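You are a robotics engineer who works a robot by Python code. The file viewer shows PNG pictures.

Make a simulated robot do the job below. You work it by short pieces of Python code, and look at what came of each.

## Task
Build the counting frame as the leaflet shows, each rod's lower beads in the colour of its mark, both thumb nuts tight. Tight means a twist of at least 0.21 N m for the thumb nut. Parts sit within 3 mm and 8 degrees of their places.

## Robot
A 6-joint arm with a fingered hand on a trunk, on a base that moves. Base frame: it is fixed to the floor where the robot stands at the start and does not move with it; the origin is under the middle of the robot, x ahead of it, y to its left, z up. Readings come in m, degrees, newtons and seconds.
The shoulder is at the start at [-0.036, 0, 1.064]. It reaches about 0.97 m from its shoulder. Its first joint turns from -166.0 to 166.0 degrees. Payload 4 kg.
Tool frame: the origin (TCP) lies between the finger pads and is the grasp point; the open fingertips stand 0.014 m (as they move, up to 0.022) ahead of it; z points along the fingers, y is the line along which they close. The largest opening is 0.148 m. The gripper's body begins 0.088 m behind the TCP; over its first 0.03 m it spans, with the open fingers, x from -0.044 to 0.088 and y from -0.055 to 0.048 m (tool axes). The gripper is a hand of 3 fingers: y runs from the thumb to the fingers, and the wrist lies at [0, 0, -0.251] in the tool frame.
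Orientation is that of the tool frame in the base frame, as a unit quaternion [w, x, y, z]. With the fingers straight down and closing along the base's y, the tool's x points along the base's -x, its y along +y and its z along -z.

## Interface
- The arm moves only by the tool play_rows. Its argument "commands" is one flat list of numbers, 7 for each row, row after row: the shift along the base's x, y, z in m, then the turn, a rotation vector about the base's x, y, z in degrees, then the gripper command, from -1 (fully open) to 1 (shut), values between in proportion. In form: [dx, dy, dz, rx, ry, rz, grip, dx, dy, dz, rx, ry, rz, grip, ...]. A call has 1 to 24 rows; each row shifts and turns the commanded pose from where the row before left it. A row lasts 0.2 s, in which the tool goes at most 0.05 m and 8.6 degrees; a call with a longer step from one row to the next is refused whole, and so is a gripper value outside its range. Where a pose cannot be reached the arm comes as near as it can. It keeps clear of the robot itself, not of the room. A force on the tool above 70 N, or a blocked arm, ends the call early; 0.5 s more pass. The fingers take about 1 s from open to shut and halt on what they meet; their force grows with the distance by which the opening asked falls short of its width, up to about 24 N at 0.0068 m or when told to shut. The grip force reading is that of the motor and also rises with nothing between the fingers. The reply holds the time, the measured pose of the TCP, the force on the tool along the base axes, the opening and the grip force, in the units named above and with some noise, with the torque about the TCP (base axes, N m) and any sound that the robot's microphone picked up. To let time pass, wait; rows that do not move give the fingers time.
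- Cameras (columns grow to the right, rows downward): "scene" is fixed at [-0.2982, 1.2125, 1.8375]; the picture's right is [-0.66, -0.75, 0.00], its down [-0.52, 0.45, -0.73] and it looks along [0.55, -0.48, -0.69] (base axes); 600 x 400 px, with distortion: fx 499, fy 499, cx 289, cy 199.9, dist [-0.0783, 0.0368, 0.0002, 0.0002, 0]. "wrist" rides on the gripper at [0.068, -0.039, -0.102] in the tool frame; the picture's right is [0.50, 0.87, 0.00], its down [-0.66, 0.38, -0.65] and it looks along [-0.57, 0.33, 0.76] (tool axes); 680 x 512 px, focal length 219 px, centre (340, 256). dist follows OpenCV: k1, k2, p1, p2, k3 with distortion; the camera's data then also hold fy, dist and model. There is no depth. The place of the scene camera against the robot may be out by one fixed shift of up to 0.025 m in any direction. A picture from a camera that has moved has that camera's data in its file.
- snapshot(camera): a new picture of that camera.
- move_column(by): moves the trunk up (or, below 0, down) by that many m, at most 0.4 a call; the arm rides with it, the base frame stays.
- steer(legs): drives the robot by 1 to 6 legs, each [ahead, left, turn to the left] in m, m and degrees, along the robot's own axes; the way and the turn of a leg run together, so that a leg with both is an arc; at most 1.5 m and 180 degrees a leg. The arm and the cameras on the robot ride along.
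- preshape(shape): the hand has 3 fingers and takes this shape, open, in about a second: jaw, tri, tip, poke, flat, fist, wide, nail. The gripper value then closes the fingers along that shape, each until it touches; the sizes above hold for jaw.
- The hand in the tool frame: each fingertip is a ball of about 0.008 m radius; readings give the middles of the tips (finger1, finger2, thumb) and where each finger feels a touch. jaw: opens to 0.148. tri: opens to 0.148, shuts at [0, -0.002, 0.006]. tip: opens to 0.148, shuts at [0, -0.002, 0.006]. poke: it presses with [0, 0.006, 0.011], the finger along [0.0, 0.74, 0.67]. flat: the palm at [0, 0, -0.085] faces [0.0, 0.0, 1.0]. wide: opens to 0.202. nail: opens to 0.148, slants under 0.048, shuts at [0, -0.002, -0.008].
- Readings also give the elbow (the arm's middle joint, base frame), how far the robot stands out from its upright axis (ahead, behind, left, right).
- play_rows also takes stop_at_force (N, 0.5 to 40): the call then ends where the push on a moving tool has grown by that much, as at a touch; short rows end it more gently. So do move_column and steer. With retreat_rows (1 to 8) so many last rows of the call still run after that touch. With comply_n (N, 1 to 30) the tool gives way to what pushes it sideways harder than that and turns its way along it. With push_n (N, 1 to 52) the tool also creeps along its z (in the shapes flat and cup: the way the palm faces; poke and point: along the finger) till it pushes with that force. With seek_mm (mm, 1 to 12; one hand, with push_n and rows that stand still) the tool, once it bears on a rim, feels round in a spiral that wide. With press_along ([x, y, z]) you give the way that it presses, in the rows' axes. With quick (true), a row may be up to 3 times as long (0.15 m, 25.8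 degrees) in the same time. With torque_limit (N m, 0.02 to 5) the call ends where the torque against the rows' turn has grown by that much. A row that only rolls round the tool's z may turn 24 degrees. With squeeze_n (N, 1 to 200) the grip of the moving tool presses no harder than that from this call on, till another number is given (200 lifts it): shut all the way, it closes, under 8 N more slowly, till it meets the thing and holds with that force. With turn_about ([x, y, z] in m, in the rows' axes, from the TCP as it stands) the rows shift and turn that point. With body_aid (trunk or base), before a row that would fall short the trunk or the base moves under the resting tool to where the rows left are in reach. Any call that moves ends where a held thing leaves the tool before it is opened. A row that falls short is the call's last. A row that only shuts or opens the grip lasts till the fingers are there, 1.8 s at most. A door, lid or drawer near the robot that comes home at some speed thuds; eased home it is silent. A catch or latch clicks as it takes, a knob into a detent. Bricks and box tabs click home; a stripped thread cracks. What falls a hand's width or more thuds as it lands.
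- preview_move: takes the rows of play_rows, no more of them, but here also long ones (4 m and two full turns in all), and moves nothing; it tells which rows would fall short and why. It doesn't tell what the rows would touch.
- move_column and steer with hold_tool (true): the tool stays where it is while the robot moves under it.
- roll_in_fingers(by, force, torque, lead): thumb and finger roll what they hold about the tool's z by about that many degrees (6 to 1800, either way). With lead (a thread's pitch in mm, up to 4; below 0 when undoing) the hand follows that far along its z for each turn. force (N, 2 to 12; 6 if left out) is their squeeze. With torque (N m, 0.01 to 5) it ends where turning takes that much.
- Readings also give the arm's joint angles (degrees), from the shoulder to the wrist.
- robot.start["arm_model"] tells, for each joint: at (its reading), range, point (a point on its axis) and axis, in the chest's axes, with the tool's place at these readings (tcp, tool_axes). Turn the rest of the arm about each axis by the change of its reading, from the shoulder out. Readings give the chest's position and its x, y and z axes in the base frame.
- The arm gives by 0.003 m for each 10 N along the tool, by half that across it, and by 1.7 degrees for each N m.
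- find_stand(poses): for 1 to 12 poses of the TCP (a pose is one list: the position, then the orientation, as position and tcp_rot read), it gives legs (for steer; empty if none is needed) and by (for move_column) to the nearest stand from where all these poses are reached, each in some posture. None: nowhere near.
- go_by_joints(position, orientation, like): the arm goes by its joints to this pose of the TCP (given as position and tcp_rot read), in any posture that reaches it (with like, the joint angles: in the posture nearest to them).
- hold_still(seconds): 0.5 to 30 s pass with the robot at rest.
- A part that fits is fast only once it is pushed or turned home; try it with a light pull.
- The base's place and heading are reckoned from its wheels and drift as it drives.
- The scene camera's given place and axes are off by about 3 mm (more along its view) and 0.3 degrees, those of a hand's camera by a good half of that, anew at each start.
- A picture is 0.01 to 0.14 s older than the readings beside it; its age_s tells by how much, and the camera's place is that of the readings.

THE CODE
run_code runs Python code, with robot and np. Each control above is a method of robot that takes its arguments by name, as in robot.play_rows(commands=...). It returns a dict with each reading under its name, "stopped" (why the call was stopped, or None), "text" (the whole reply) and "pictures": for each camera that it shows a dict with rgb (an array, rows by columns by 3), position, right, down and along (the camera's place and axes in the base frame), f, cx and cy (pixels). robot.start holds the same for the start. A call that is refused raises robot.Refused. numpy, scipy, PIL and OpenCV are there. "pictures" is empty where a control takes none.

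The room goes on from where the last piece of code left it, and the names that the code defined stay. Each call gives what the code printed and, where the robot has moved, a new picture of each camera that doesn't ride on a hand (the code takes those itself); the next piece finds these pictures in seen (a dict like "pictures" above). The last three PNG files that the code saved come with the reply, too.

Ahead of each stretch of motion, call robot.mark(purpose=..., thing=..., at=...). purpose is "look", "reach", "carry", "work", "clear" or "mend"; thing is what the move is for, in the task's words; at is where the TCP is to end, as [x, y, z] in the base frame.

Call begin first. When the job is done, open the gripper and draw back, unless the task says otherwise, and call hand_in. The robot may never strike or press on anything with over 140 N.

Request:
begin()

```text
The code runs in /workdir/runs/start0.
time_s: 0.0
position: [0.3969, 0.0183, 1.0292]
tcp_rot: [0.0, 0.0, 1.0, 0.001]
force: [0.2, 0.8, -0.8]
moment: [0.03, 0.05, 0.01]
width: 0.1477
gripper_force: 0.1
shape: jaw
fingertips: [[0.0709, 0.041, 0.0059], [-0.0703, 0.0408, 0.0059], [-0.0001, -0.0816, 0.0063]]
joint angles: [-2.7, 2.2, 0.0, 108.4, -0.5, 59.4, -87.1]
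elbow: [0.0785, 0.0014, 1.4194]
trunk travel left (down, up): [-0.217, 0.1]
robot x, y, heading: [-0.0015, -0.0007, 0.1]
stands out: [0.479, 0.305, 0.364, 0.26]
chest position: [-0.0649, 0.0, 1.0695]
chest axes: [[0.985, 0.0, -0.1724], [0.0, 1.0, 0.0], [0.1724, 0.0, 0.985]]
at 0 s; pictures: scene
```

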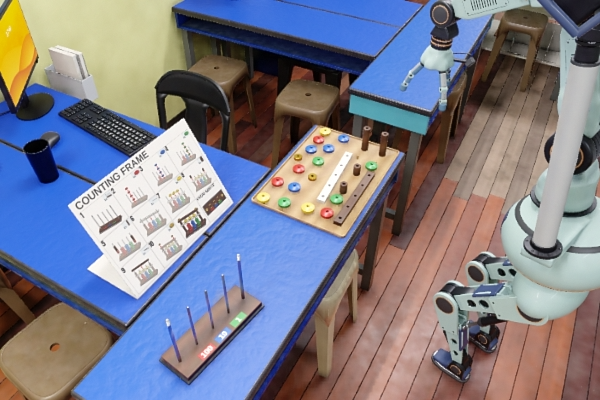

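```python
from PIL import Image
import cv2, json
print({k:v for k,v in robot.start.items() if k not in('pictures',)})
s=robot.snapshot(camera='scene')['pictures']['scene']
print({k:v for k,v in s.items() if k!='rgb'})
w=robot.snapshot(camera='wrist')['pictures']['wrist']
print({k:v for k,v in w.items() if k!='rgb'})
Image.fromarray(w['rgb']).save('w.png')
im=Image.fromarray(s['rgb'])
im.crop((60,110,240,310)).resize((1080,1200),Image.LANCZOS).save('a.png')
im.crop((240,115,420,250)).resize((1260,945),Image.LANCZOS).save('b.png')
```

```text
{'stopped': None, 'text': 'time_s: 0.0\nposition: [0.3969, 0.0183, 1.0292]\ntcp_rot: [0.0, 0.0, 1.0, 0.001]\nforce: [0.2, 0.8, -0.8]\nmoment: [0.03, 0.05, 0.01]\nwidth: 0.1477\ngripper_force: 0.1\nshape: jaw\nfingertips: [[0.0709, 0.041, 0.0059], [-0.0703, 0.0408, 0.0059], [-0.0001, -0.0816, 0.0063]]\njoint angles: [-2.7, 2.2, 0.0, 108.4, -0.5, 59.4, -87.1]\nelbow: [0.0785, 0.0014, 1.4194]\ntrunk travel left (down, up): [-0.217, 0.1]\nrobot x, y, heading: [-0.0015, -0.0007, 0.1]\nstands out: [0.479, 0.305, 0.364, 0.26]\nchest position: [-0.0649, 0.0, 1.0695]\nchest axes: [[0.985, 0.0, -0.1724], [0.0, 1.0, 0.0], [0.1724, 0.0, 0.985]]', 'time_s': 0.0, 'position': [0.3969, 0.0183, 1.0292], 'tcp_rot': [0.0, 0.0, 1.0, 0.001], 'force': [0.2, 0.8, -0.8], 'moment': [0.03, 0.05, 0.01], 'width': 0.1477, 'gripper_force': 0.1, 'shape': 'jaw', 'fingertips': [[0.0709, 0.041, 0.0059], [-0.0703, 0.0408, 0.0059], [-0.0001, -0.0816, 0.0063]], 'joint angles': [-2.7, 2.2, 0.0, 108.4, -0.5, 59.4, -87.1], 'elbow': [0.0785, 0.0014, 1.4194], 'trunk travel left (down, up)': [-0.217, 0.1], 'robot x, y, heading': [-0.0015, -0.0007, 0.1], 'stands out': [0.479, 0.305, 0.364, 0.26], 'chest position': [-0.0649, 0.0, 1.0695], 'chest axes': [[0.985, 0.0, -0.1724], [0.0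, 1.0, 0.0], [0.1724, 0.0, 0.985]], 'arm_model': {'at': [-2.68, 2.24, 0.0, 108.4, -0.54, 59.44, -87.09], 'range': [[-164.0, 164.0], [-84.0, 118.0], [0.0, 0.0], [2.0, 147.0], [-164.0, 164.0], [-115.0, 115.0], [-172.0, 172.0]], 'point': [[0.03, 0.0, -0.1675], [0.03, 0.0, 0.0], [0.0344, 0.0002, 0.1122], [0.0826, 0.0025, 0.3726], [0.1993, 0.0079, 0.3692], [0.419, 0.0182, 0.2864], [0.4311, 0.0182, 0.2175]], 'axis': [[0.0, 0.0, -1.0], [-0.0467, 0.9989, 0.0], [0.0, 0.0, 0.0], [-0.0467, 0.9989, 0.0], [0.9348, 0.0437, -0.3524], [-0.05, 0.9987, -0.0088], [0.1726, 0.0, -0.985]], 'slides': [False, False, False, False, False, False, False], 'tcp': [0.4623, 0.0182, 0.0395], 'tool_axes': [[-0.985, -0.0001, -0.1726], [-0.0001, 1.0, 0.0], [0.1726, 0.0, -0.985]]}}
{'position': array([-0.2982,  1.2125,  1.8375]), 'right': array([-0.6599, -0.7514,  0.    ]), 'down': array([-0.5155,  0.4528, -0.7275]), 'along': array([ 0.5466, -0.4801, -0.6861]), 'f': 499.0, 'cx': 289.0, 'cy': 199.9, 'fy': 499.0, 'dist': array([-0.0783,  0.0368,  0.0002,  0.0002,  0.    ]), 'model': 'radial', 'age_s': 0.046}
{'position': array([ 0.33  , -0.0209,  1.1314]), 'right': array([-4.995e-01,  8.664e-01,  2.000e-04]), 'down': array([0.6557, 0.3779, 0.6536]), 'along': array([ 0.5662,  0.3266, -0.7568]), 'f': 218.6, 'cx': 340.0, 'cy': 256.0, 'age_s': 0.047}
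at 0 s; pictures: w.png, a.png, b.png
```

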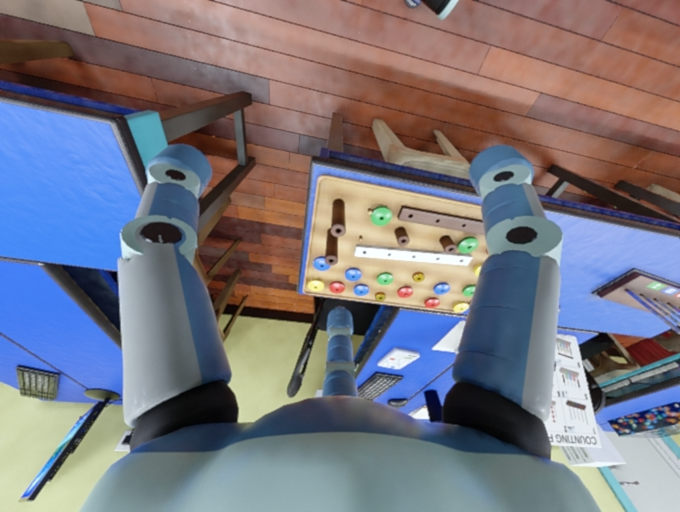

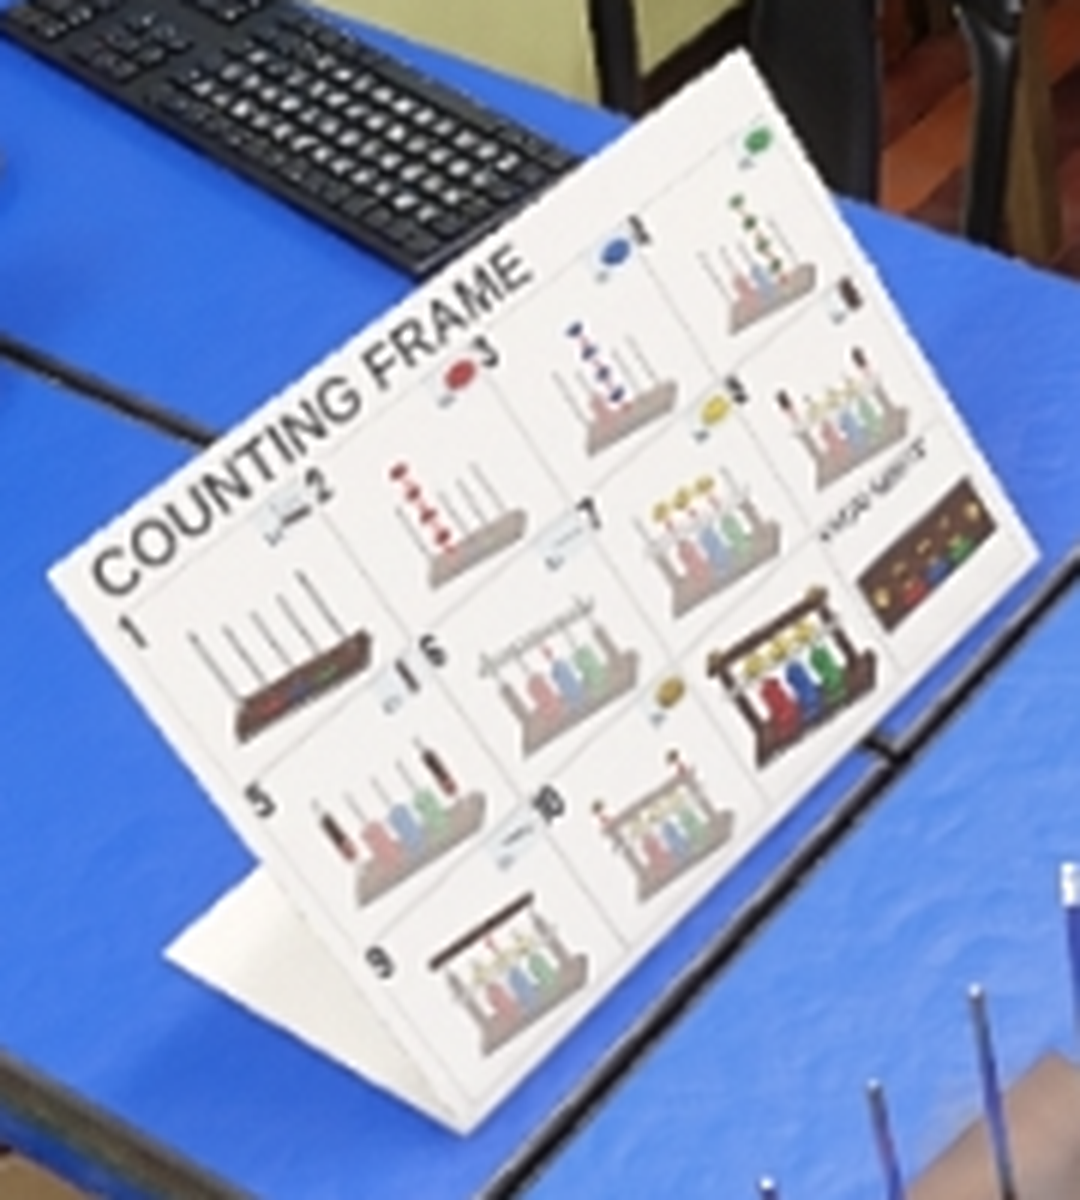

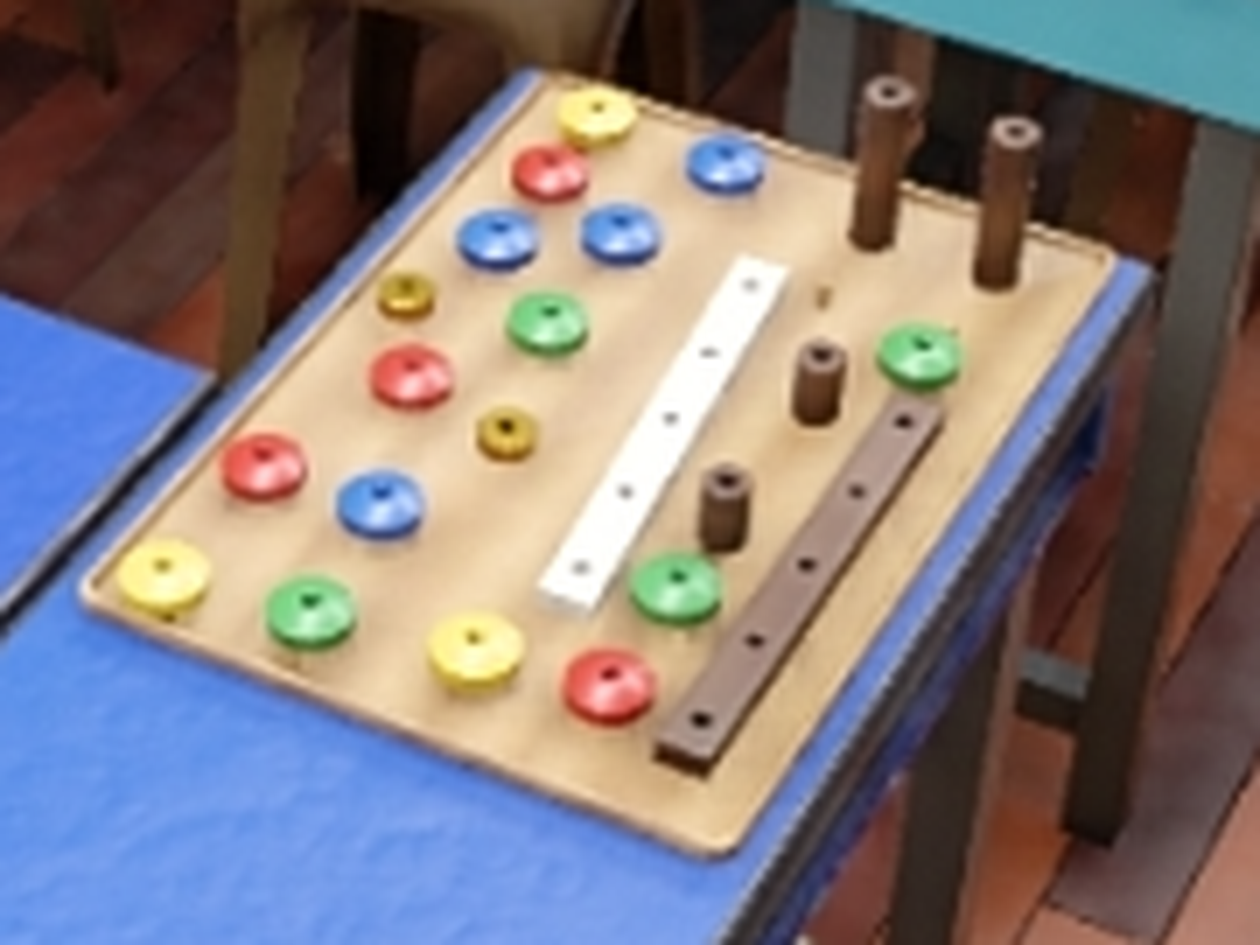

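```python
from scipy.spatial.transform import Rotation as Rot
from scipy.optimize import least_squares
np.set_printoptions(precision=4,suppress=True,linewidth=150)
def snap(cam,n=4):
    rs=[robot.snapshot(camera=cam) for i in range(n)]
    ps=[r['pictures'][cam] for r in rs]
    p=dict(ps[-1]); p['rgb']=np.mean([q['rgb'].astype(float) for q in ps],0).round().astype(np.uint8)
    for k in('position','right','down','along'): p[k]=np.mean([q[k] for q in ps],0)
    if 'position' in rs[-1]:
        p['tcp']=np.mean([r['position'] for r in rs],0); p['q']=rs[-1]['tcp_rot']
    p['r']=rs[-1]
    return p
def camR(p): return np.array([p['right'],p['down'],p['along']]).T
def ray(p,uv):
    K=np.array([[p['f'],0,p['cx']],[0,p.get('fy',p['f']),p['cy']],[0,0,1.]])
    d=p.get('dist',np.zeros(5))
    x=cv2.undistortPoints(np.array([[uv]],float),K,np.array(d))[0,0]
    v=camR(p)@np.array([x[0],x[1],1.]); return v/np.linalg.norm(v)
def proj(p,X):
    X=np.atleast_2d(X).astype(float)
    c=(X-p['position'])@camR(p)
    x=c[:,:2]/c[:,2:]
    if 'dist' in p:
        k1,k2,p1,p2,k3=p['dist']; r2=(x**2).sum(1,keepdims=True)
        xy=x[:,:1]*x[:,1:]
        x=x*(1+k1*r2+k2*r2**2+k3*r2**3)+np.hstack([2*p1*xy+p2*(r2+2*x[:,:1]**2),p1*(r2+2*x[:,1:]**2)+2*p2*xy])
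    return x*[p['f'],p.get('fy',p['f'])]+[p['cx'],p['cy']]
def onz(p,uv,z):
    d=ray(p,uv); return p['position']+d*(z-p['position'][2])/d[2]
def tri(obs):
    A=np.zeros((3,3));b=np.zeros(3)
    for p,uv in obs:
        d=ray(p,uv);M=np.eye(3)-np.outer(d,d);A+=M;b+=M@p['position']
    X=np.linalg.solve(A,b); return X,[ (proj(p,X)[0]-uv).round(1) for p,uv in obs]
def crop(p,box,sc,name,grid=None):
    from PIL import ImageDraw
    im=Image.fromarray(p['rgb']).crop(box); im=im.resize((im.width*sc,im.height*sc),Image.BICUBIC)
    if grid:
        d=ImageDraw.Draw(im)
        for u in range((box[0]//grid+1)*grid,box[2],grid):
            x=(u-box[0]+.5)*sc; d.line([(x,0),(x,8)],fill=(255,0,255)); d.text((x+2,8),str(u),fill=(255,0,255))
        for v in range((box[1]//grid+1)*grid,box[3],grid):
            y=(v-box[1]+.5)*sc; d.line([(0,y),(8,y)],fill=(255,0,255)); d.text((10,y-5),str(v),fill=(255,0,255))
    im.save(name); return im
S0=snap('scene',12); W0=snap('wrist',8)
print(W0['r'].keys())
crop(S0,(150,240,280,395),8,'a.png',10)
crop(W0,(290,150,500,330),6,'b.png',10)
crop(W0,(580,255,680,345),10,'c.png',10)
```

```text
dict_keys(['stopped', 'text', 'taken', 'pictures'])
at 0 s; pictures: a.png, b.png, c.png
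```

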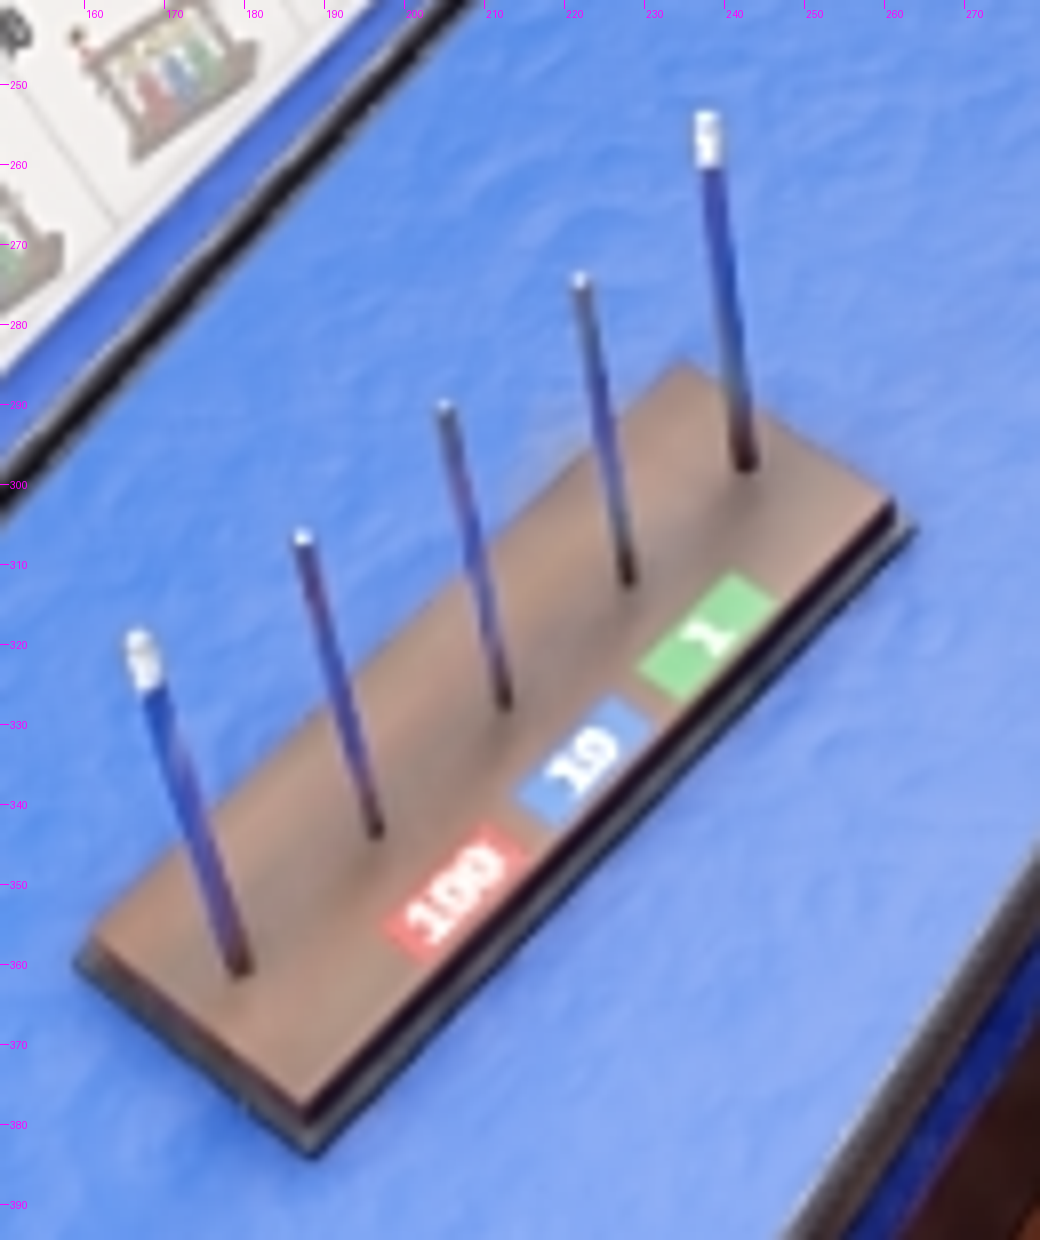

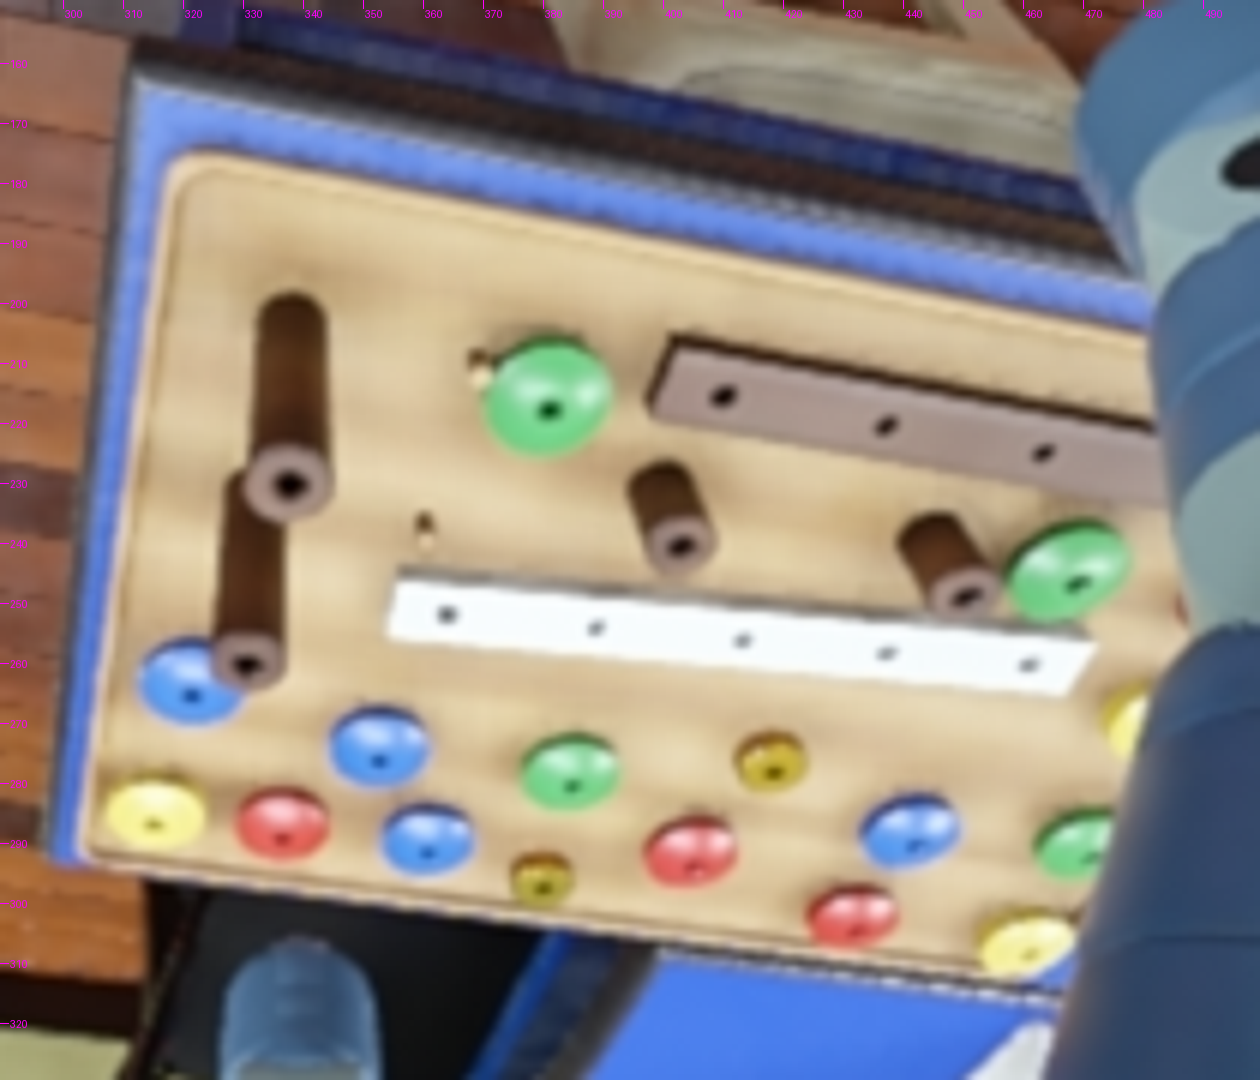

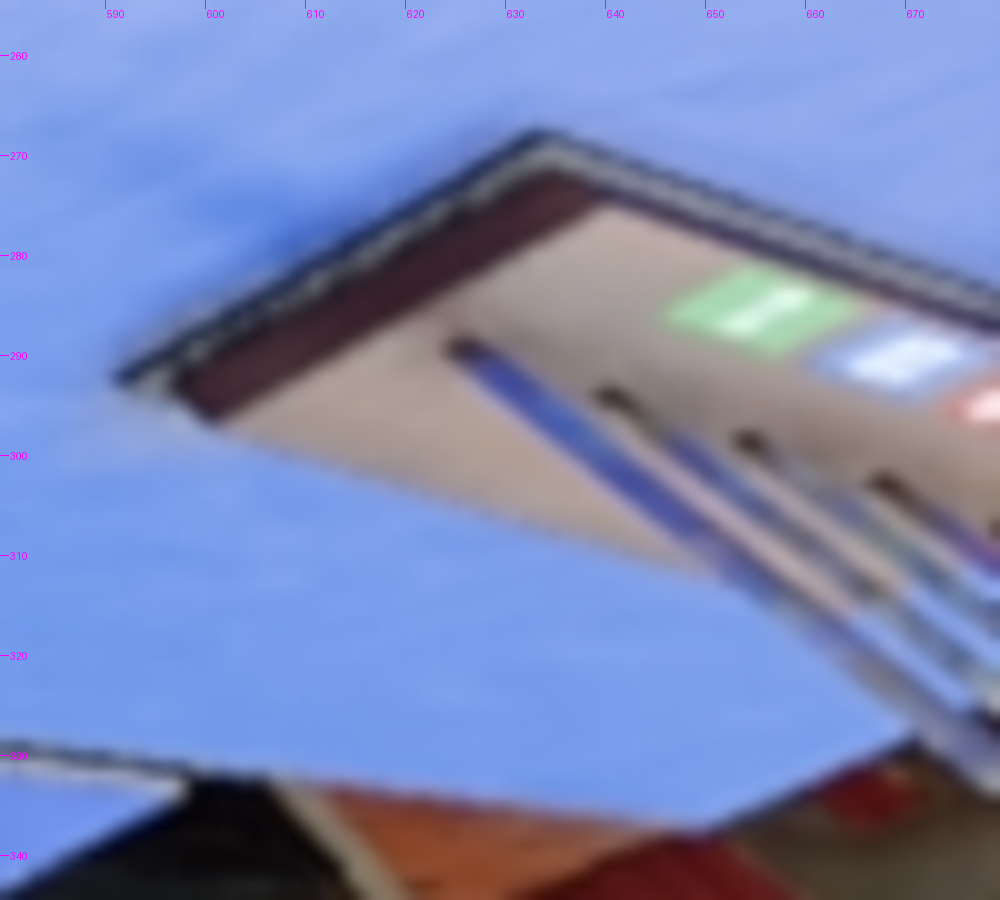

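```python
def sb(x,y): return (240+x/7-.5,115+y/7-.5)
def wb(x,y): return (290+x/6-.5,150+y/6-.5)
def sa(x,y): return (150+x/8-.5,240+y/8-.5)
def wc(x,y): return (580+x/10-.5,255+y/10-.5)
P={'Y1':(sb(597,107),wb(154,823)),'R1':(sb(550,164),wb(283,837)),'B1':(sb(724,153),wb(192,694)),'B2':(sb(619,222),wb(379,761)),'B3':(sb(498,228),wb(428,852)),
'N1':(sb(406,286),wb(543,887)),'G1':(sb(548,312),wb(572,785)),'R2':(sb(411,365),wb(694,865)),'N2':(sb(507,426),wb(774,772)),'R3':(sb(262,458),wb(856,929)),'B4':(sb(381,494),wb(914,844)),
'Y2':(sb(162,566),wb(1030,953)),'G2':(sb(311,600),wb(1092,857)),'G3':(sb(678,577),wb(1077,583)),'G4':(sb(922,345),wb(549,410)),
'L1':(sb(889,93),wb(246,664)),'L2':(sb(1015,132),wb(290,484)),'S1':(sb(821,355),wb(680,546)),'S2':(sb(727,481),wb(966,596)),
'W1':(sb(750,285),wb(447,614)),'W2':(sb(709,352),wb(596,627)),'W3':(sb(670,418),wb(742,640)),'W4':(sb(625,491),wb(886,653)),'W5':(sb(581,568),wb(1029,664)),
'T1':(sb(903,421),wb(724,396)),'T2':(sb(857,491),wb(886,426)),'T3':(sb(806,565),wb(1044,453)),
'rod0b':(sa(744,466),wc(460,349)),'rod1b':(sa(627,582),wc(608,397)),'rod2b':(sa(504,706),wc(748,442)),'rod3b':(sa(375,833),wc(883,484)),
'c1':(sa(890,495),wc(607,207)),'c2':(sa(682,357),wc(215,425))}
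for k,(a,b) in P.items(): print(k,*tri([(S0,a),(W0,b)]))
src=np.float32([(60+48/6,110+572/6),(60+742/6,110+48/6),(60+1040/6,110+553/6),(60+465/6,110+1136/6)])-.5
H=cv2.getPerspectiveTransform(src,np.float32([(0,0),(1400,0),(1400,1050),(0,1050)]))
Image.fromarray(cv2.warpPerspective(S0['rgb'],H,(1400,1050),flags=cv2.INTER_CUBIC)).save('a.png')
```

```text
Y1 [0.7281 0.1324 0.7751] [array([1.2, 2.6]), array([-1.7,  3.9])]
R1 [0.7094 0.1838 0.7742] [array([1.3, 2.5]), array([-1.5,  3.7])]
B1 [0.6538 0.1128 0.7769] [array([1.6, 2.7]), array([-1.8,  4.6])]
B2 [0.6487 0.1933 0.7767] [array([1.6, 2.6]), array([-1.6,  4.2])]
B3 [0.6861 0.2414 0.7756] [array([1.4, 2.6]), array([-1.4,  3.8])]
N1 [0.6859 0.3027 0.7706] [array([1.5, 2.7]), array([-1.4,  3.8])]
G1 [0.6213 0.2683 0.7763] [array([1.6, 2.5]), array([-1.4,  3.9])]
R2 [0.6356 0.3447 0.7758] [array([1.6, 2.5]), array([-1.3,  3.7])]
N2 [0.5769 0.3369 0.7723] [array([1.7, 2.3]), array([-1.3,  3.6])]
R3 [0.6338 0.4395 0.774 ] [array([1.5, 2.4]), array([-1.1,  3.1])]
B4 [0.5778 0.4154 0.7756] [array([1.6, 2.3]), array([-1.2,  3.4])]
Y2 [0.6063 0.5209 0.7751] [array([1.6, 2.4]), array([-1.1,  3.1])]
G2 [0.5451 0.4856 0.7766] [array([1.7, 2.3]), array([-1.2,  3.2])]
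G3 [0.4478 0.3538 0.7791] [array([2. , 1.9]), array([-1.5,  3.8])]
G4 [0.4831 0.1527 0.7817] [array([2. , 1.8]), array([-1.4,  4.6])]
L1 [0.5689 0.0935 0.8513] [array([1.6, 2.5]), array([-2. ,  5.4])]
L2 [0.5055 0.073  0.8542] [array([2. , 2.2]), array([-1.9,  6.2])]
S1 [0.4961 0.2115 0.7982] [array([2. , 2.1]), array([-1.6,  4.6])]
S2 [0.4644 0.3075 0.7974] [array([2., 2.]), array([-1.6,  4.1])]
W1 [0.5739 0.176  0.7737] [array([1.8, 2.3]), array([-1.5,  4.4])]
W2 [0.5521 0.2268 0.7728] [array([1.8, 2.2]), array([-1.5,  4.2])]
W3 [0.5294 0.2761 0.7739] [array([1.9, 2.2]), array([-1.4,  4.1])]
W4 [0.5078 0.3271 0.7731] [array([1.9, 2.1]), array([-1.4,  3.9])]
W5 [0.4849 0.3775 0.7725] [array([1.9, 2. ]), array([-1.4,  3.7])]
T1 [0.4534 0.1981 0.7788] [array([2.1, 1.8]), array([-1.6,  4.7])]
T2 [0.4355 0.2498 0.7781] [array([2. , 1.7]), array([-1.5,  4.2])]
T3 [0.4178 0.3024 0.7767] [array([2. , 1.7]), array([-1.6,  4.1])]
rod0b [0.3427 0.8026 0.7778] [array([1.6, 1.6]), array([-1.2,  2.2])]
rod1b [0.3319 0.8572 0.7781] [array([1.6, 1.6]), array([-1.2,  2. ])]
rod2b [0.321  0.9122 0.7777] [array([1.5, 1.5]), array([-1.1,  1.8])]
rod3b [0.3103 0.9667 0.7777] [array([1.6, 1.6]), array([-1.1,  1.8])]
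c1 [0.3037 0.7734 0.7763] [array([1.9, 1.7]), array([-1.6,  2.5])]
c2 [0.3892 0.7912 0.7763] [array([2.1, 2.2]), array([-1.4,  2.8])]
at 0 s; pictures: a.png
```

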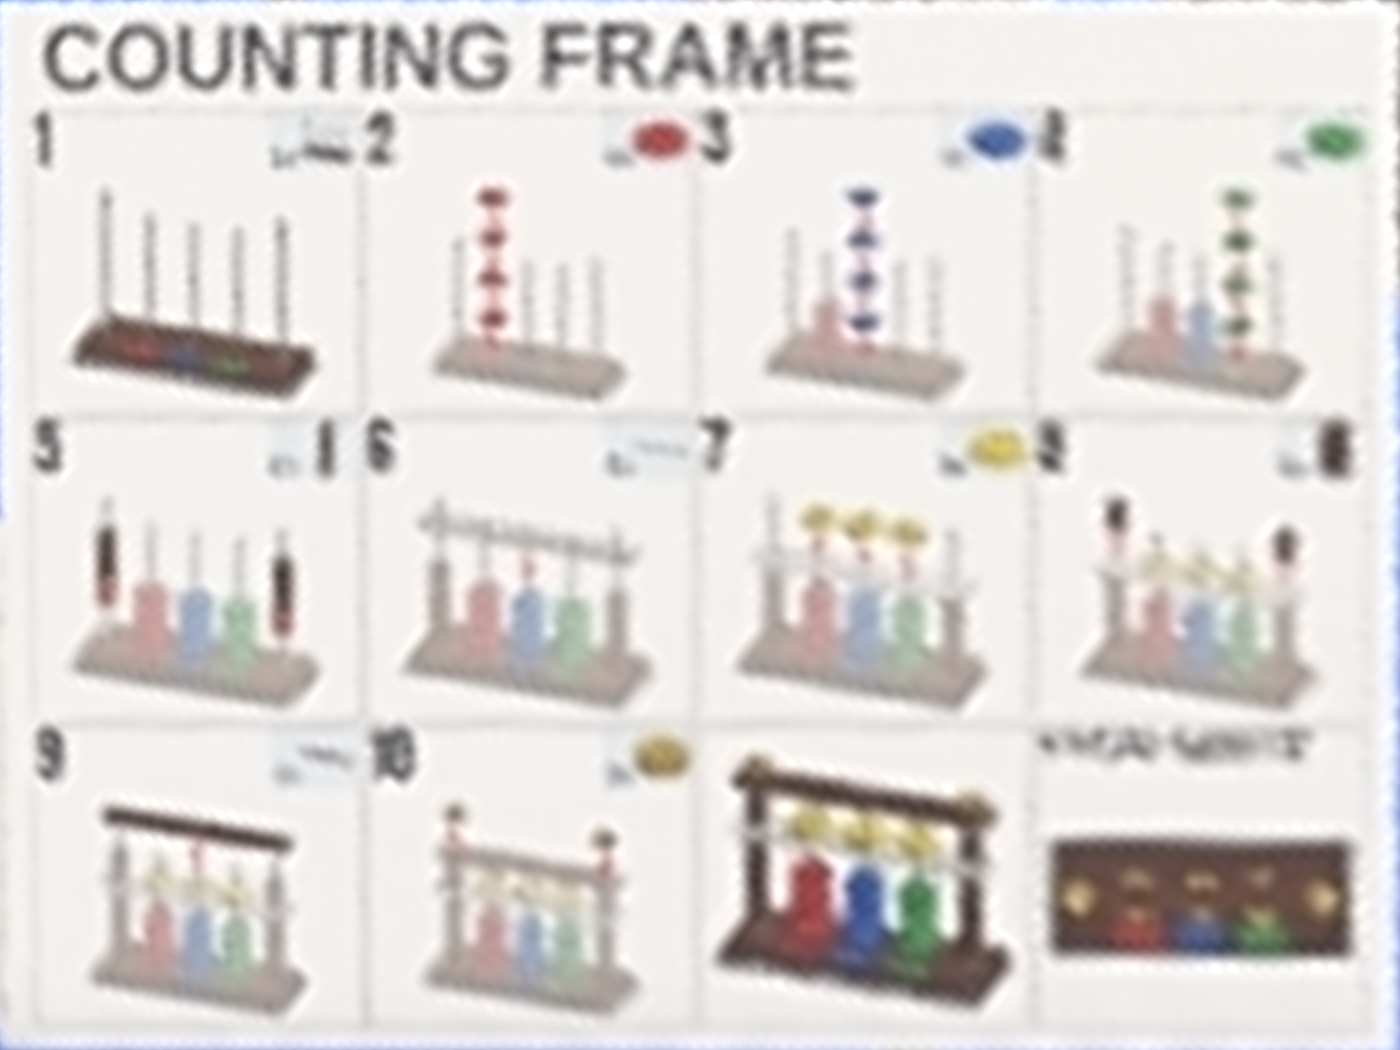

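```python
crop(S0,(385,0,485,125),9,'a.png',10)
crop(S0,(240,100,600,400),4,'b.png',20)
def q2R(q): return Rot.from_quat([q[1],q[2],q[3],q[0]]).as_matrix()
def R2q(R):
    q=Rot.from_matrix(R).as_quat(); return [q[3],q[0],q[1],q[2]]
st=robot.start
tips=np.array(st['position'])+np.array(st['fingertips'])@q2R(st['tcp_rot']).T
print(tips,proj(S0,tips),proj(W0,tips))
print(W0['r']['text'],W0['r']['taken'])
```

```text
[[ 0.326   0.0593  1.0234]
 [ 0.4672  0.0591  1.0234]
 [ 0.397  -0.0633  1.0227]] [[443.6311 114.3148]
 [405.9966  94.902 ]
 [448.0041  90.7201]] [[487.8396 167.2378]
 [340.9061 314.4279]
 [195.6499 167.3732]]
taken
at 0 s; pictures: a.png, b.png
```

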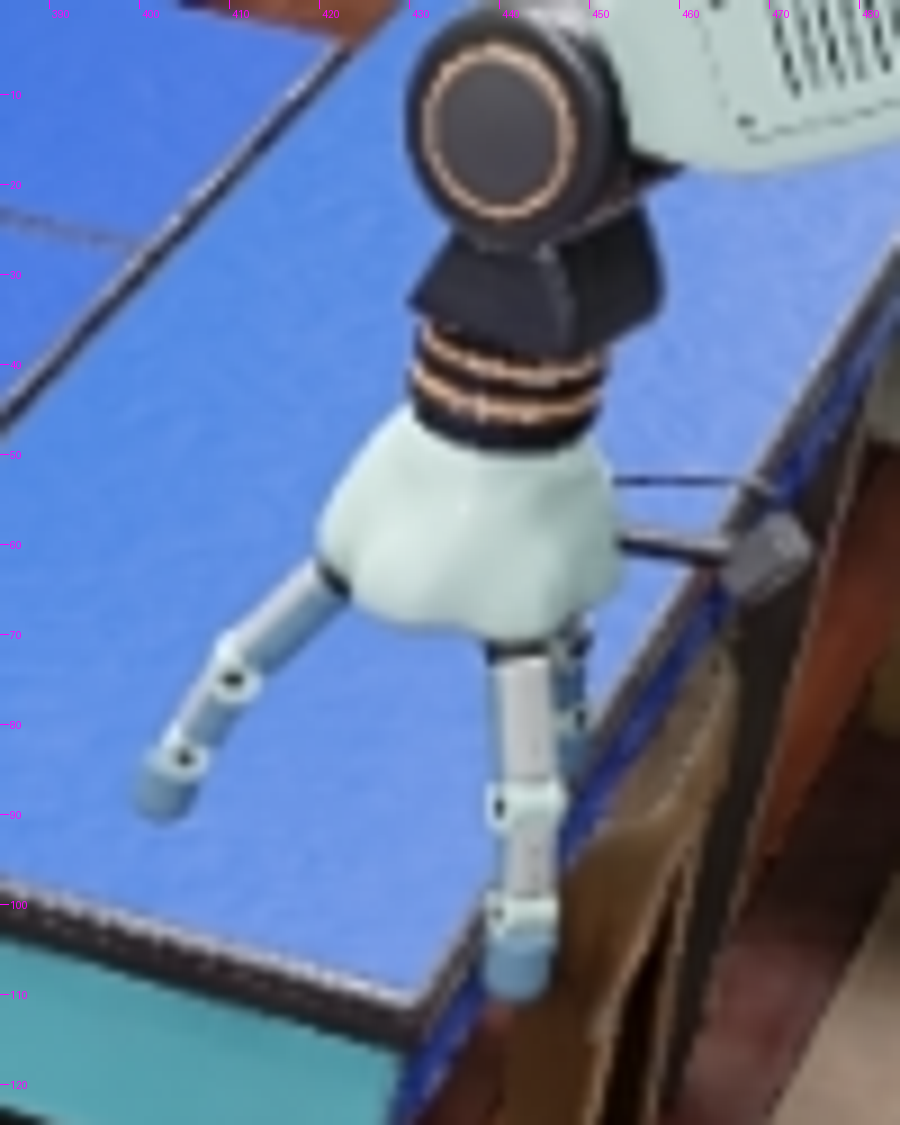

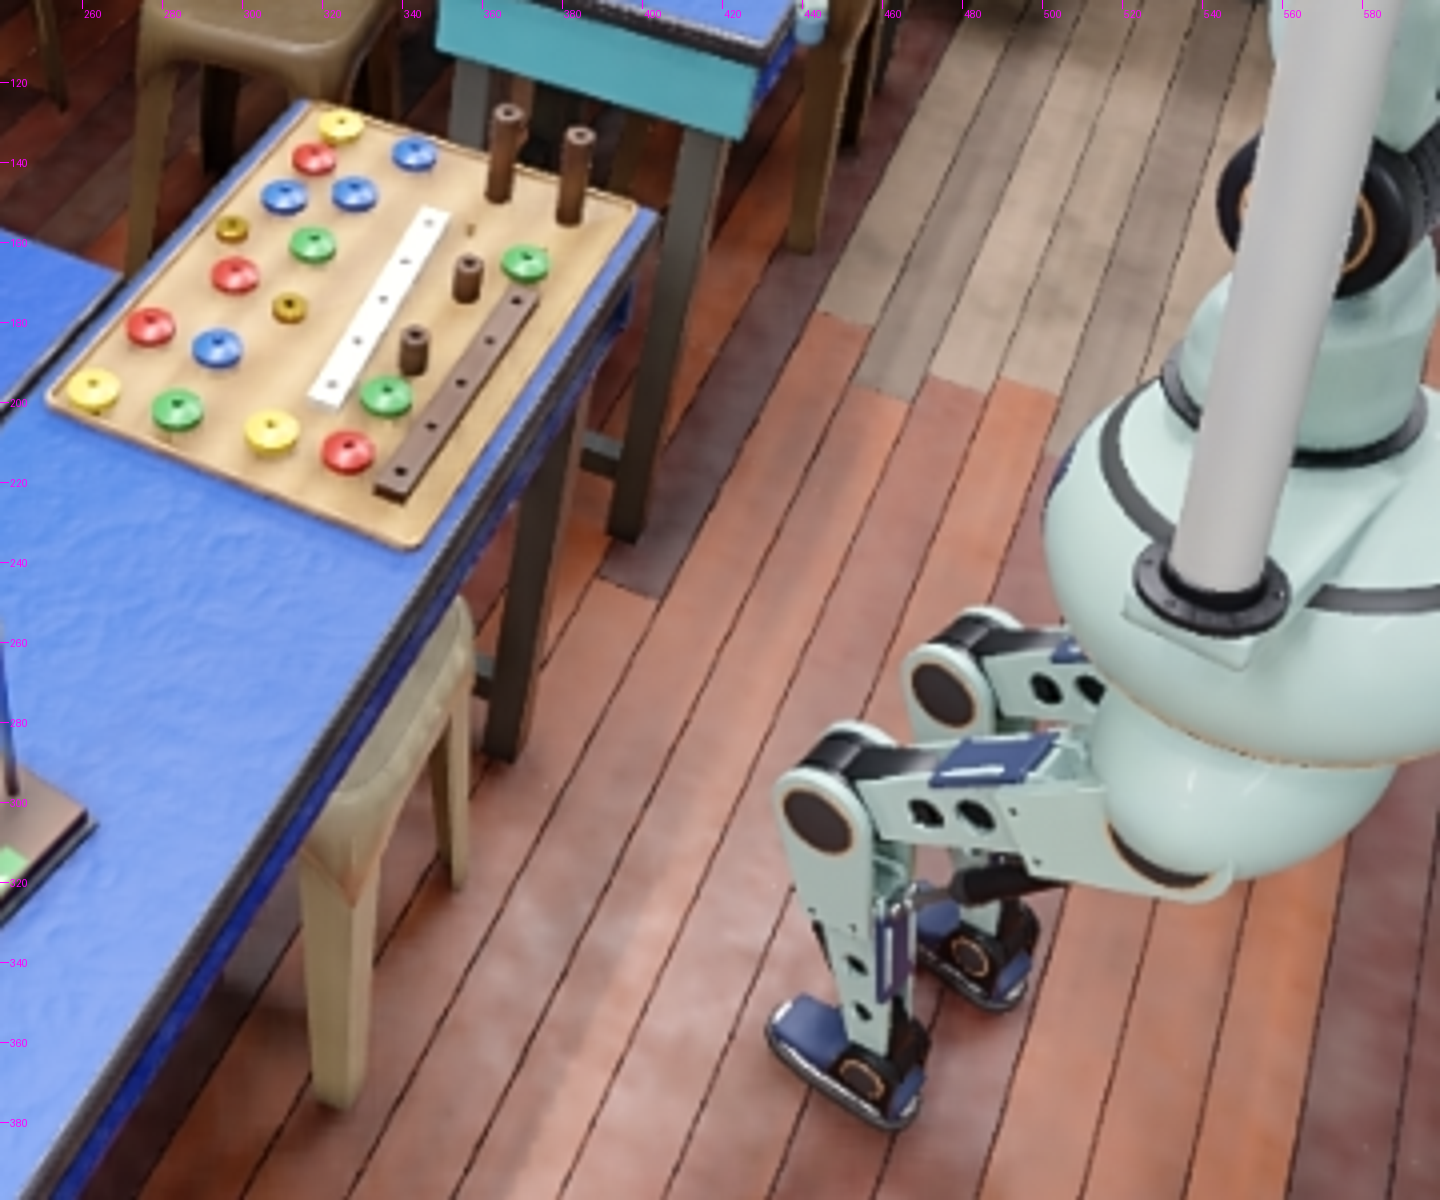

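```python
def adj(p,x):
    q=dict(p); q['position']=p['position']+x[:3]; R=Rot.from_rotvec(x[3:6]).as_matrix()
    for k in('right','down','along'): q[k]=R@p[k]
    return q
tipuv=np.array([(385+518/9-.5,968/9-.5),(385+163/9-.5,795/9-.5)])
def res(x):
    s=adj(S0,x[:6]); w=adj(W0,x[6:]); r=[]
    for k,(a,b) in P.items():
        X,_=tri([(s,a),(w,b)]); r+=list((proj(s,X)[0]-a)/.4)+list((proj(w,X)[0]-b)/.4)
    r+=list(((proj(s,tips[:2])-tipuv)/.7).ravel())
    r+=list(x[:3]/.015)+list(x[3:6]/.004)+list(x[6:9]/.002)+list(x[9:]/.003)
    return r
f=least_squares(res,np.zeros(12)); print(f.x,f.cost)
xs=f.x[:6]; S=adj(S0,xs); Wc=adj(W0,f.x[6:])
E={}
for k,(a,b) in P.items(): E[k],r=tri([(S,a),(Wc,b)]); print(k,E[k],r)
zt=E['c1'][2]-.022
def s4(x,y): return (240+x/4-.5,100+y/4-.5)
print('edge',onz(S,s4(655,215),zt),onz(S,s4(20,1190),zt),'stool',onz(S,s4(335,1105),0),onz(S,s4(458,888),0),'leg',onz(S,s4(505,760),0),'foot',onz(S,s4(770,1030),0.02),onz(S,s4(905,1125),0.0))
for nm,(t,b) in {'r0':((706,117),(744,466)),'r1':((581,279),(627,582)),'r2':((445,407),(504,706)),'r3':((303,539),(375,833)),'r4':((139,636),(239,969))}.items():
    B=onz(S,sa(*b),E['rod1b'][2]); zz=np.arange(.8,1,.0005); e=[np.linalg.norm(proj(S,[B[0],B[1],z])[0]-sa(*t)) for z in zz]; print(nm,B,zz[np.argmin(e)],min(e))
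for uv in src: print('leaf',onz(S,uv,zt))
```

```text
[-0.0032 -0.0021 -0.0172  0.0025  0.0015 -0.0054 -0.0006 -0.0001 -0.0003 -0.0007 -0.0002  0.0025] 7.491842177625996
Y1 [0.719  0.1332 0.7676] [array([-0. , -0.1]), array([ 0.1, -0.2])]
R1 [0.7007 0.1846 0.7665] [array([-0. , -0.2]), array([ 0.1, -0.2])]
B1 [0.6466 0.1137 0.7676] [array([0.1, 0.1]), array([-0.1,  0.2])]
B2 [0.6411 0.1944 0.768 ] [array([0.1, 0. ]), array([-0. ,  0.1])]
B3 [0.6777 0.2422 0.7678] [array([ 0., -0.]), array([0., 0.])]
N1 [0.6775 0.3034 0.763 ] [array([0.1, 0.2]), array([-0.1,  0.2])]
G1 [0.6139 0.2696 0.7676] [array([0., 0.]), array([-0.,  0.])]
R2 [0.6277 0.3459 0.7679] [array([0.1, 0.1]), array([-0. ,  0.1])]
N2 [0.5696 0.3388 0.7637] [array([ 0., -0.]), array([ 0., -0.])]
R3 [0.6257 0.4404 0.7666] [array([-0. , -0.1]), array([ 0.1, -0.1])]
B4 [0.5701 0.4171 0.7676] [array([-0. , -0.1]), array([ 0. , -0.1])]
Y2 [0.5981 0.5219 0.768 ] [array([0.1, 0.1]), array([-0. ,  0.1])]
G2 [0.5374 0.4876 0.769 ] [array([ 0., -0.]), array([0., 0.])]
G3 [0.4407 0.3575 0.7694] [array([ 0., -0.]), array([0., 0.])]
G4 [0.4775 0.1549 0.7688] [array([-0. , -0.1]), array([ 0.1, -0.2])]
L1 [0.5625 0.0946 0.8411] [array([-0. , -0.1]), array([ 0.1, -0.2])]
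L2 [0.5005 0.0741 0.8416] [array([ 0., -0.]), array([ 0., -0.])]
S1 [0.4899 0.2141 0.7871] [array([ 0., -0.]), array([0., 0.])]
S2 [0.4575 0.311  0.7874] [array([ 0., -0.]), array([ 0., -0.])]
W1 [0.5676 0.1775 0.7632] [array([ 0., -0.]), array([-0.,  0.])]
W2 [0.5456 0.2288 0.7626] [array([0., 0.]), array([-0.,  0.])]
W3 [0.5227 0.2786 0.764 ] [array([0.1, 0. ]), array([-0. ,  0.1])]
W4 [0.5008 0.3299 0.7636] [array([0.1, 0. ]), array([-0. ,  0.1])]
W5 [0.4777 0.3806 0.7634] [array([ 0., -0.]), array([0., 0.])]
T1 [0.4473 0.2012 0.7665] [array([0.1, 0. ]), array([-0. ,  0.2])]
T2 [0.429  0.2535 0.7665] [array([-0., -0.]), array([ 0. , -0.1])]
T3 [0.4108 0.3066 0.7659] [array([0.1, 0. ]), array([-0. ,  0.1])]
rod0b [0.3347 0.8051 0.7723] [array([-0.1, -0.1]), array([ 0.1, -0.1])]
rod1b [0.3239 0.8592 0.7729] [array([-0.1, -0.1]), array([ 0.1, -0.1])]
rod2b [0.3131 0.9137 0.7729] [array([-0.2, -0.2]), array([ 0.2, -0.2])]
rod3b [0.3024 0.9677 0.7731] [array([-0.1, -0.1]), array([ 0.1, -0.1])]
c1 [0.2957 0.7766 0.7706] [array([0.1, 0.1]), array([-0. ,  0.1])]
c2 [0.3812 0.7932 0.7706] [array([0.3, 0.3]), array([-0.2,  0.4])]
edge [0.4565 0.0071 0.7486] [0.134  0.9574 0.7486] stool [0.3028 0.4979 0.    ] [0.3922 0.2284 0.    ] leg [0.4714 0.0673 0.    ] foot [0.0631 0.1289 0.02  ] [-0.0847  0.102   0.    ]
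r0 [0.3338 0.8053 0.7729] 0.9429999999999843 0.16935136340086274
r1 [0.3234 0.8592 0.7729] 0.9239999999999864 0.07382659060734506
r2 [0.3124 0.9137 0.7729] 0.9239999999999864 0.1290858802632025
r3 [0.3022 0.9676 0.7729] 0.9234999999999864 0.3287530443647611
r4 [0.2913 1.0221 0.7729] 0.9439999999999842 0.6190194921152791
leaf [0.9892 0.9947 0.7486]
leaf [1.153  0.4591 0.7486]
leaf [0.6545 0.5967 0.7486]
leaf [0.5274 1.0051 0.7486]
at 0 s; pictures: none, as the robot has not moved
```

```python
R0=np.diag([-1.,1,-1])
def Ryaw(a): return Rot.from_euler('z',a,degrees=True).as_matrix()@R0
def pose(p,a): return [float(v) for v in list(p)+R2q(Ryaw(a))]
ya=-18.8
ps=[pose([.719,.133,.757],ya),pose([.70,.185,.757],ya),pose([.647,.114,.757],ya),pose([.5,.074,.83],ya),pose([.291,1.022,.94],ya),pose([.291,1.022,1.03],ya),pose([.302,.968,.84],ya),pose([.40,.42,.757],ya)]
r=robot.find_stand(poses=ps); print(r['text'])
r=robot.find_stand(poses=ps[1:]); print(r['text'])
r=robot.find_stand(poses=ps[:4]); print(r['text'])
r=robot.find_stand(poses=ps[4:]); print(r['text'])
print(robot.preview_move(commands=[.322,.115,-.27,0,0,-18,0])['text'])
```

```text
legs: None
by: None
legs: None
by: None
legs: [[0.15, 0.075, 0.0]]
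by: 0.1
legs: [[0.0, 0.6, 0.0]]
by: 0.0
would fall short: row 1 (row 1: the arm is stretched; short by 0.055 m and 2.0 degrees; no clear posture reaches the last pose from here; it does with the base 0.1 m ahead and 0.0 to the left; it does with the tool turned by [14.0, -27.0, 0.0] degrees about the base axes; with body_aid the robot looks for a place from which the rows are in reach)
fingertips at the last pose, as now bent (base frame): [[0.664, 0.194, 0.753], [0.799, 0.15, 0.753], [0.693, 0.055, 0.753]]
at 0 s; pictures: scene
```

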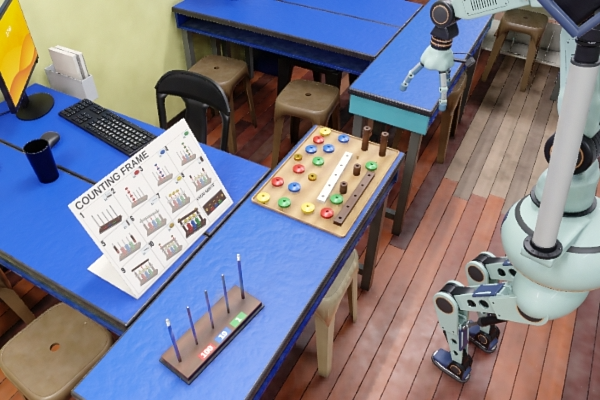

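```python
p0=np.array(st['position'])
for z in(.757,1.03):
  for x in np.arange(.62,.70,.01):
    t=robot.preview_move(commands=list(np.array([x,0,z])-p0)+[0,0,-18,0])['text']; print(z,round(x,2),np.hypot(x+.036,z+.251-1.064).round(3),t[:110].replace('\n',' '))
def ony(p,uv,y):
    d=ray(p,uv); return p['position']+d*(y-p['position'][1])/d[1]
for y in(.12,.15,.18): print('knee',ony(S,s4(818,820),y),ony(S,s4(778,790),y))
for y in(0,.05,.1): print('chest',ony(S,s4(1045,510),y))
for sub in ([1,4],[2,4],[3,4],[0,4],[0,6],[1,6],[3,5],[2,5]):
    print(sub,robot.find_stand(poses=[ps[i] for i in sub])['text'].replace('\n',' '))
```

```text
0.757 0.62 0.658 every row is in reach fingertips at the last pose, as now bent (base frame): [[0.565, 0.061, 0.751], [0.7, 0.0
0.757 0.63 0.668 every row is in reach fingertips at the last pose, as now bent (base frame): [[0.575, 0.061, 0.751], [0.71, 0.
0.757 0.64 0.678 every row is in reach fingertips at the last pose, as now bent (base frame): [[0.585, 0.061, 0.751], [0.72, 0.
0.757 0.65 0.688 every row is in reach fingertips at the last pose, as now bent (base frame): [[0.595, 0.061, 0.751], [0.73, 0.
0.757 0.66 0.698 every row is in reach fingertips at the last pose, as now bent (base frame): [[0.605, 0.061, 0.751], [0.74, 0.
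0.757 0.67 0.708 every row is in reach fingertips at the last pose, as now bent (base frame): [[0.615, 0.061, 0.751], [0.75, 0.
0.757 0.68 0.718 every row is in reach fingertips at the last pose, as now bent (base frame): [[0.625, 0.061, 0.751], [0.76, 0.
0.757 0.69 0.728 would fall short: row 1 (row 1: the arm is stretched; short by 0.006 m and 0.0 degrees; the last pose is in re
1.03 0.62 0.691 every row is in reach fingertips at the last pose, as now bent (base frame): [[0.565, 0.061, 1.024], [0.7, 0.0
1.03 0.63 0.7 every row is in reach fingertips at the last pose, as now bent (base frame): [[0.575, 0.061, 1.024], [0.71, 0.
1.03 0.64 0.71 every row is in reach fingertips at the last pose, as now bent (base frame): [[0.585, 0.061, 1.024], [0.72, 0.
1.03 0.65 0.72 every row is in reach fingertips at the last pose, as now bent (base frame): [[0.595, 0.061, 1.024], [0.73, 0.
1.03 0.66 0.729 every row is in reach fingertips at the last pose, as now bent (base frame): [[0.605, 0.061, 1.024], [0.74, 0.
1.03 0.67 0.739 would fall short: row 1 (row 1: the arm is stretched; short by 0.012 m and 1.0 degrees; the last pose is in re
1.03 0.68 0.748 would fall short: row 1 (row 1: the arm is stretched; short by 0.022 m and 1.0 degrees; the last pose is in re
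1.03 0.69 0.758 would fall short: row 1 (row 1: the arm is stretched; short by 0.033 m and 2.0 degrees; the last pose is in re
knee [0.0962 0.12   0.3373] [0.1402 0.12   0.337 ]
knee [0.0852 0.15   0.3781] [0.1281 0.15   0.3779]
knee [0.0743 0.18   0.4189] [0.1159 0.18   0.4187]
chest [0.0553 0.     0.6867]
chest [0.0406 0.05   0.7335]
chest [0.0258 0.1    0.7803]
[1, 4] legs: None by: None
[2, 4] legs: None by: None
[3, 4] legs: [[0.0, 0.525, 0.0]] by: 0.1
[0, 4] legs: None by: None
[0, 6] legs: [[0.075, 0.3, 0.0], [0.0, 0.0, -90.0]] by: 0.0
[1, 6] legs: [[0.075, 0.3, 0.0], [0.0, 0.0, -60.0]] by: 0.0
[3, 5] legs: [[0.0, 0.525, 0.0]] by: 0.1
[2, 5] legs: None by: None
at 0 s; pictures: scene
```

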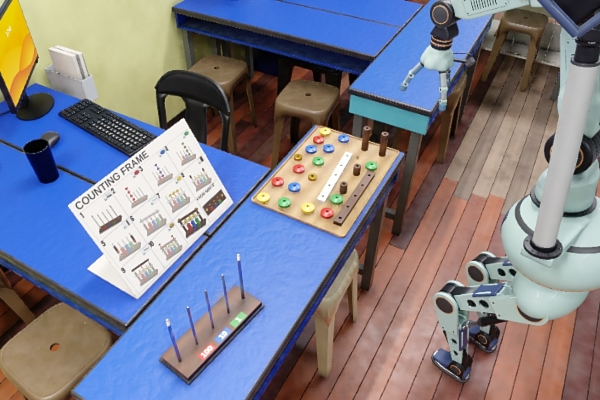

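```python
for y in(.12,.14,.16,.18):
    A=ony(S,s4(818,820),y); B=onz(S,s4(945,692),A[2]); print(A,B,'mid y',(A[1]+B[1])/2, 'front',ony(S,s4(778,790),y), 'w',onz(S,s4(860,722),A[2]+.045),onz(S,s4(815,770),A[2]+.045))
print(onz(W0,(440,15),.38),onz(W0,(440,15),.03))
crop(W0,(380,0,480,50),8,'a.png',10)
th=np.radians(18.7); nv=np.array([np.cos(th),np.sin(th),0]); sv=np.array([-np.sin(th),np.cos(th),0])
for n_,s_ in((.22,.35),(.235,.35)):
    c=n_*nv+s_*sv; sh=c-.036*nv+[0,0,1.064]
    print(c,[round(float(np.linalg.norm(np.array(p[:3])+[0,0,.251]-sh)),3) for p in ps])
```

```text
[0.0962 0.12   0.3373] [ 0.1012 -0.0897  0.3373] mid y 0.015157835139567921 front [0.1402 0.12   0.337 ] w [0.1218 0.0371 0.3823] [0.1176 0.1113 0.3823]
[0.0889 0.14   0.3645] [ 0.0938 -0.0658  0.3645] mid y 0.03708075316191117 front [0.1321 0.14   0.3643] w [0.1138 0.0593 0.4095] [0.1097 0.1321 0.4095]
[0.0816 0.16   0.3917] [ 0.0864 -0.042   0.3917] mid y 0.059003671184254314 front [0.124  0.16   0.3915] w [0.1058 0.0815 0.4367] [0.1018 0.1529 0.4367]
[0.0743 0.18   0.4189] [ 0.0791 -0.0181  0.4189] mid y 0.08092658920659757 front [0.1159 0.18   0.4187] w [0.0978 0.1037 0.4639] [0.0939 0.1737 0.4639]
[0.1341 0.1349 0.38  ] [0.0428 0.2075 0.03  ]
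[0.0962 0.4021 0.    ] [0.708, 0.673, 0.649, 0.541, 0.684, 0.706, 0.626, 0.344]
[0.1104 0.4069 0.    ] [0.696, 0.661, 0.639, 0.532, 0.675, 0.697, 0.616, 0.329]
at 0 s; pictures: a.png
```

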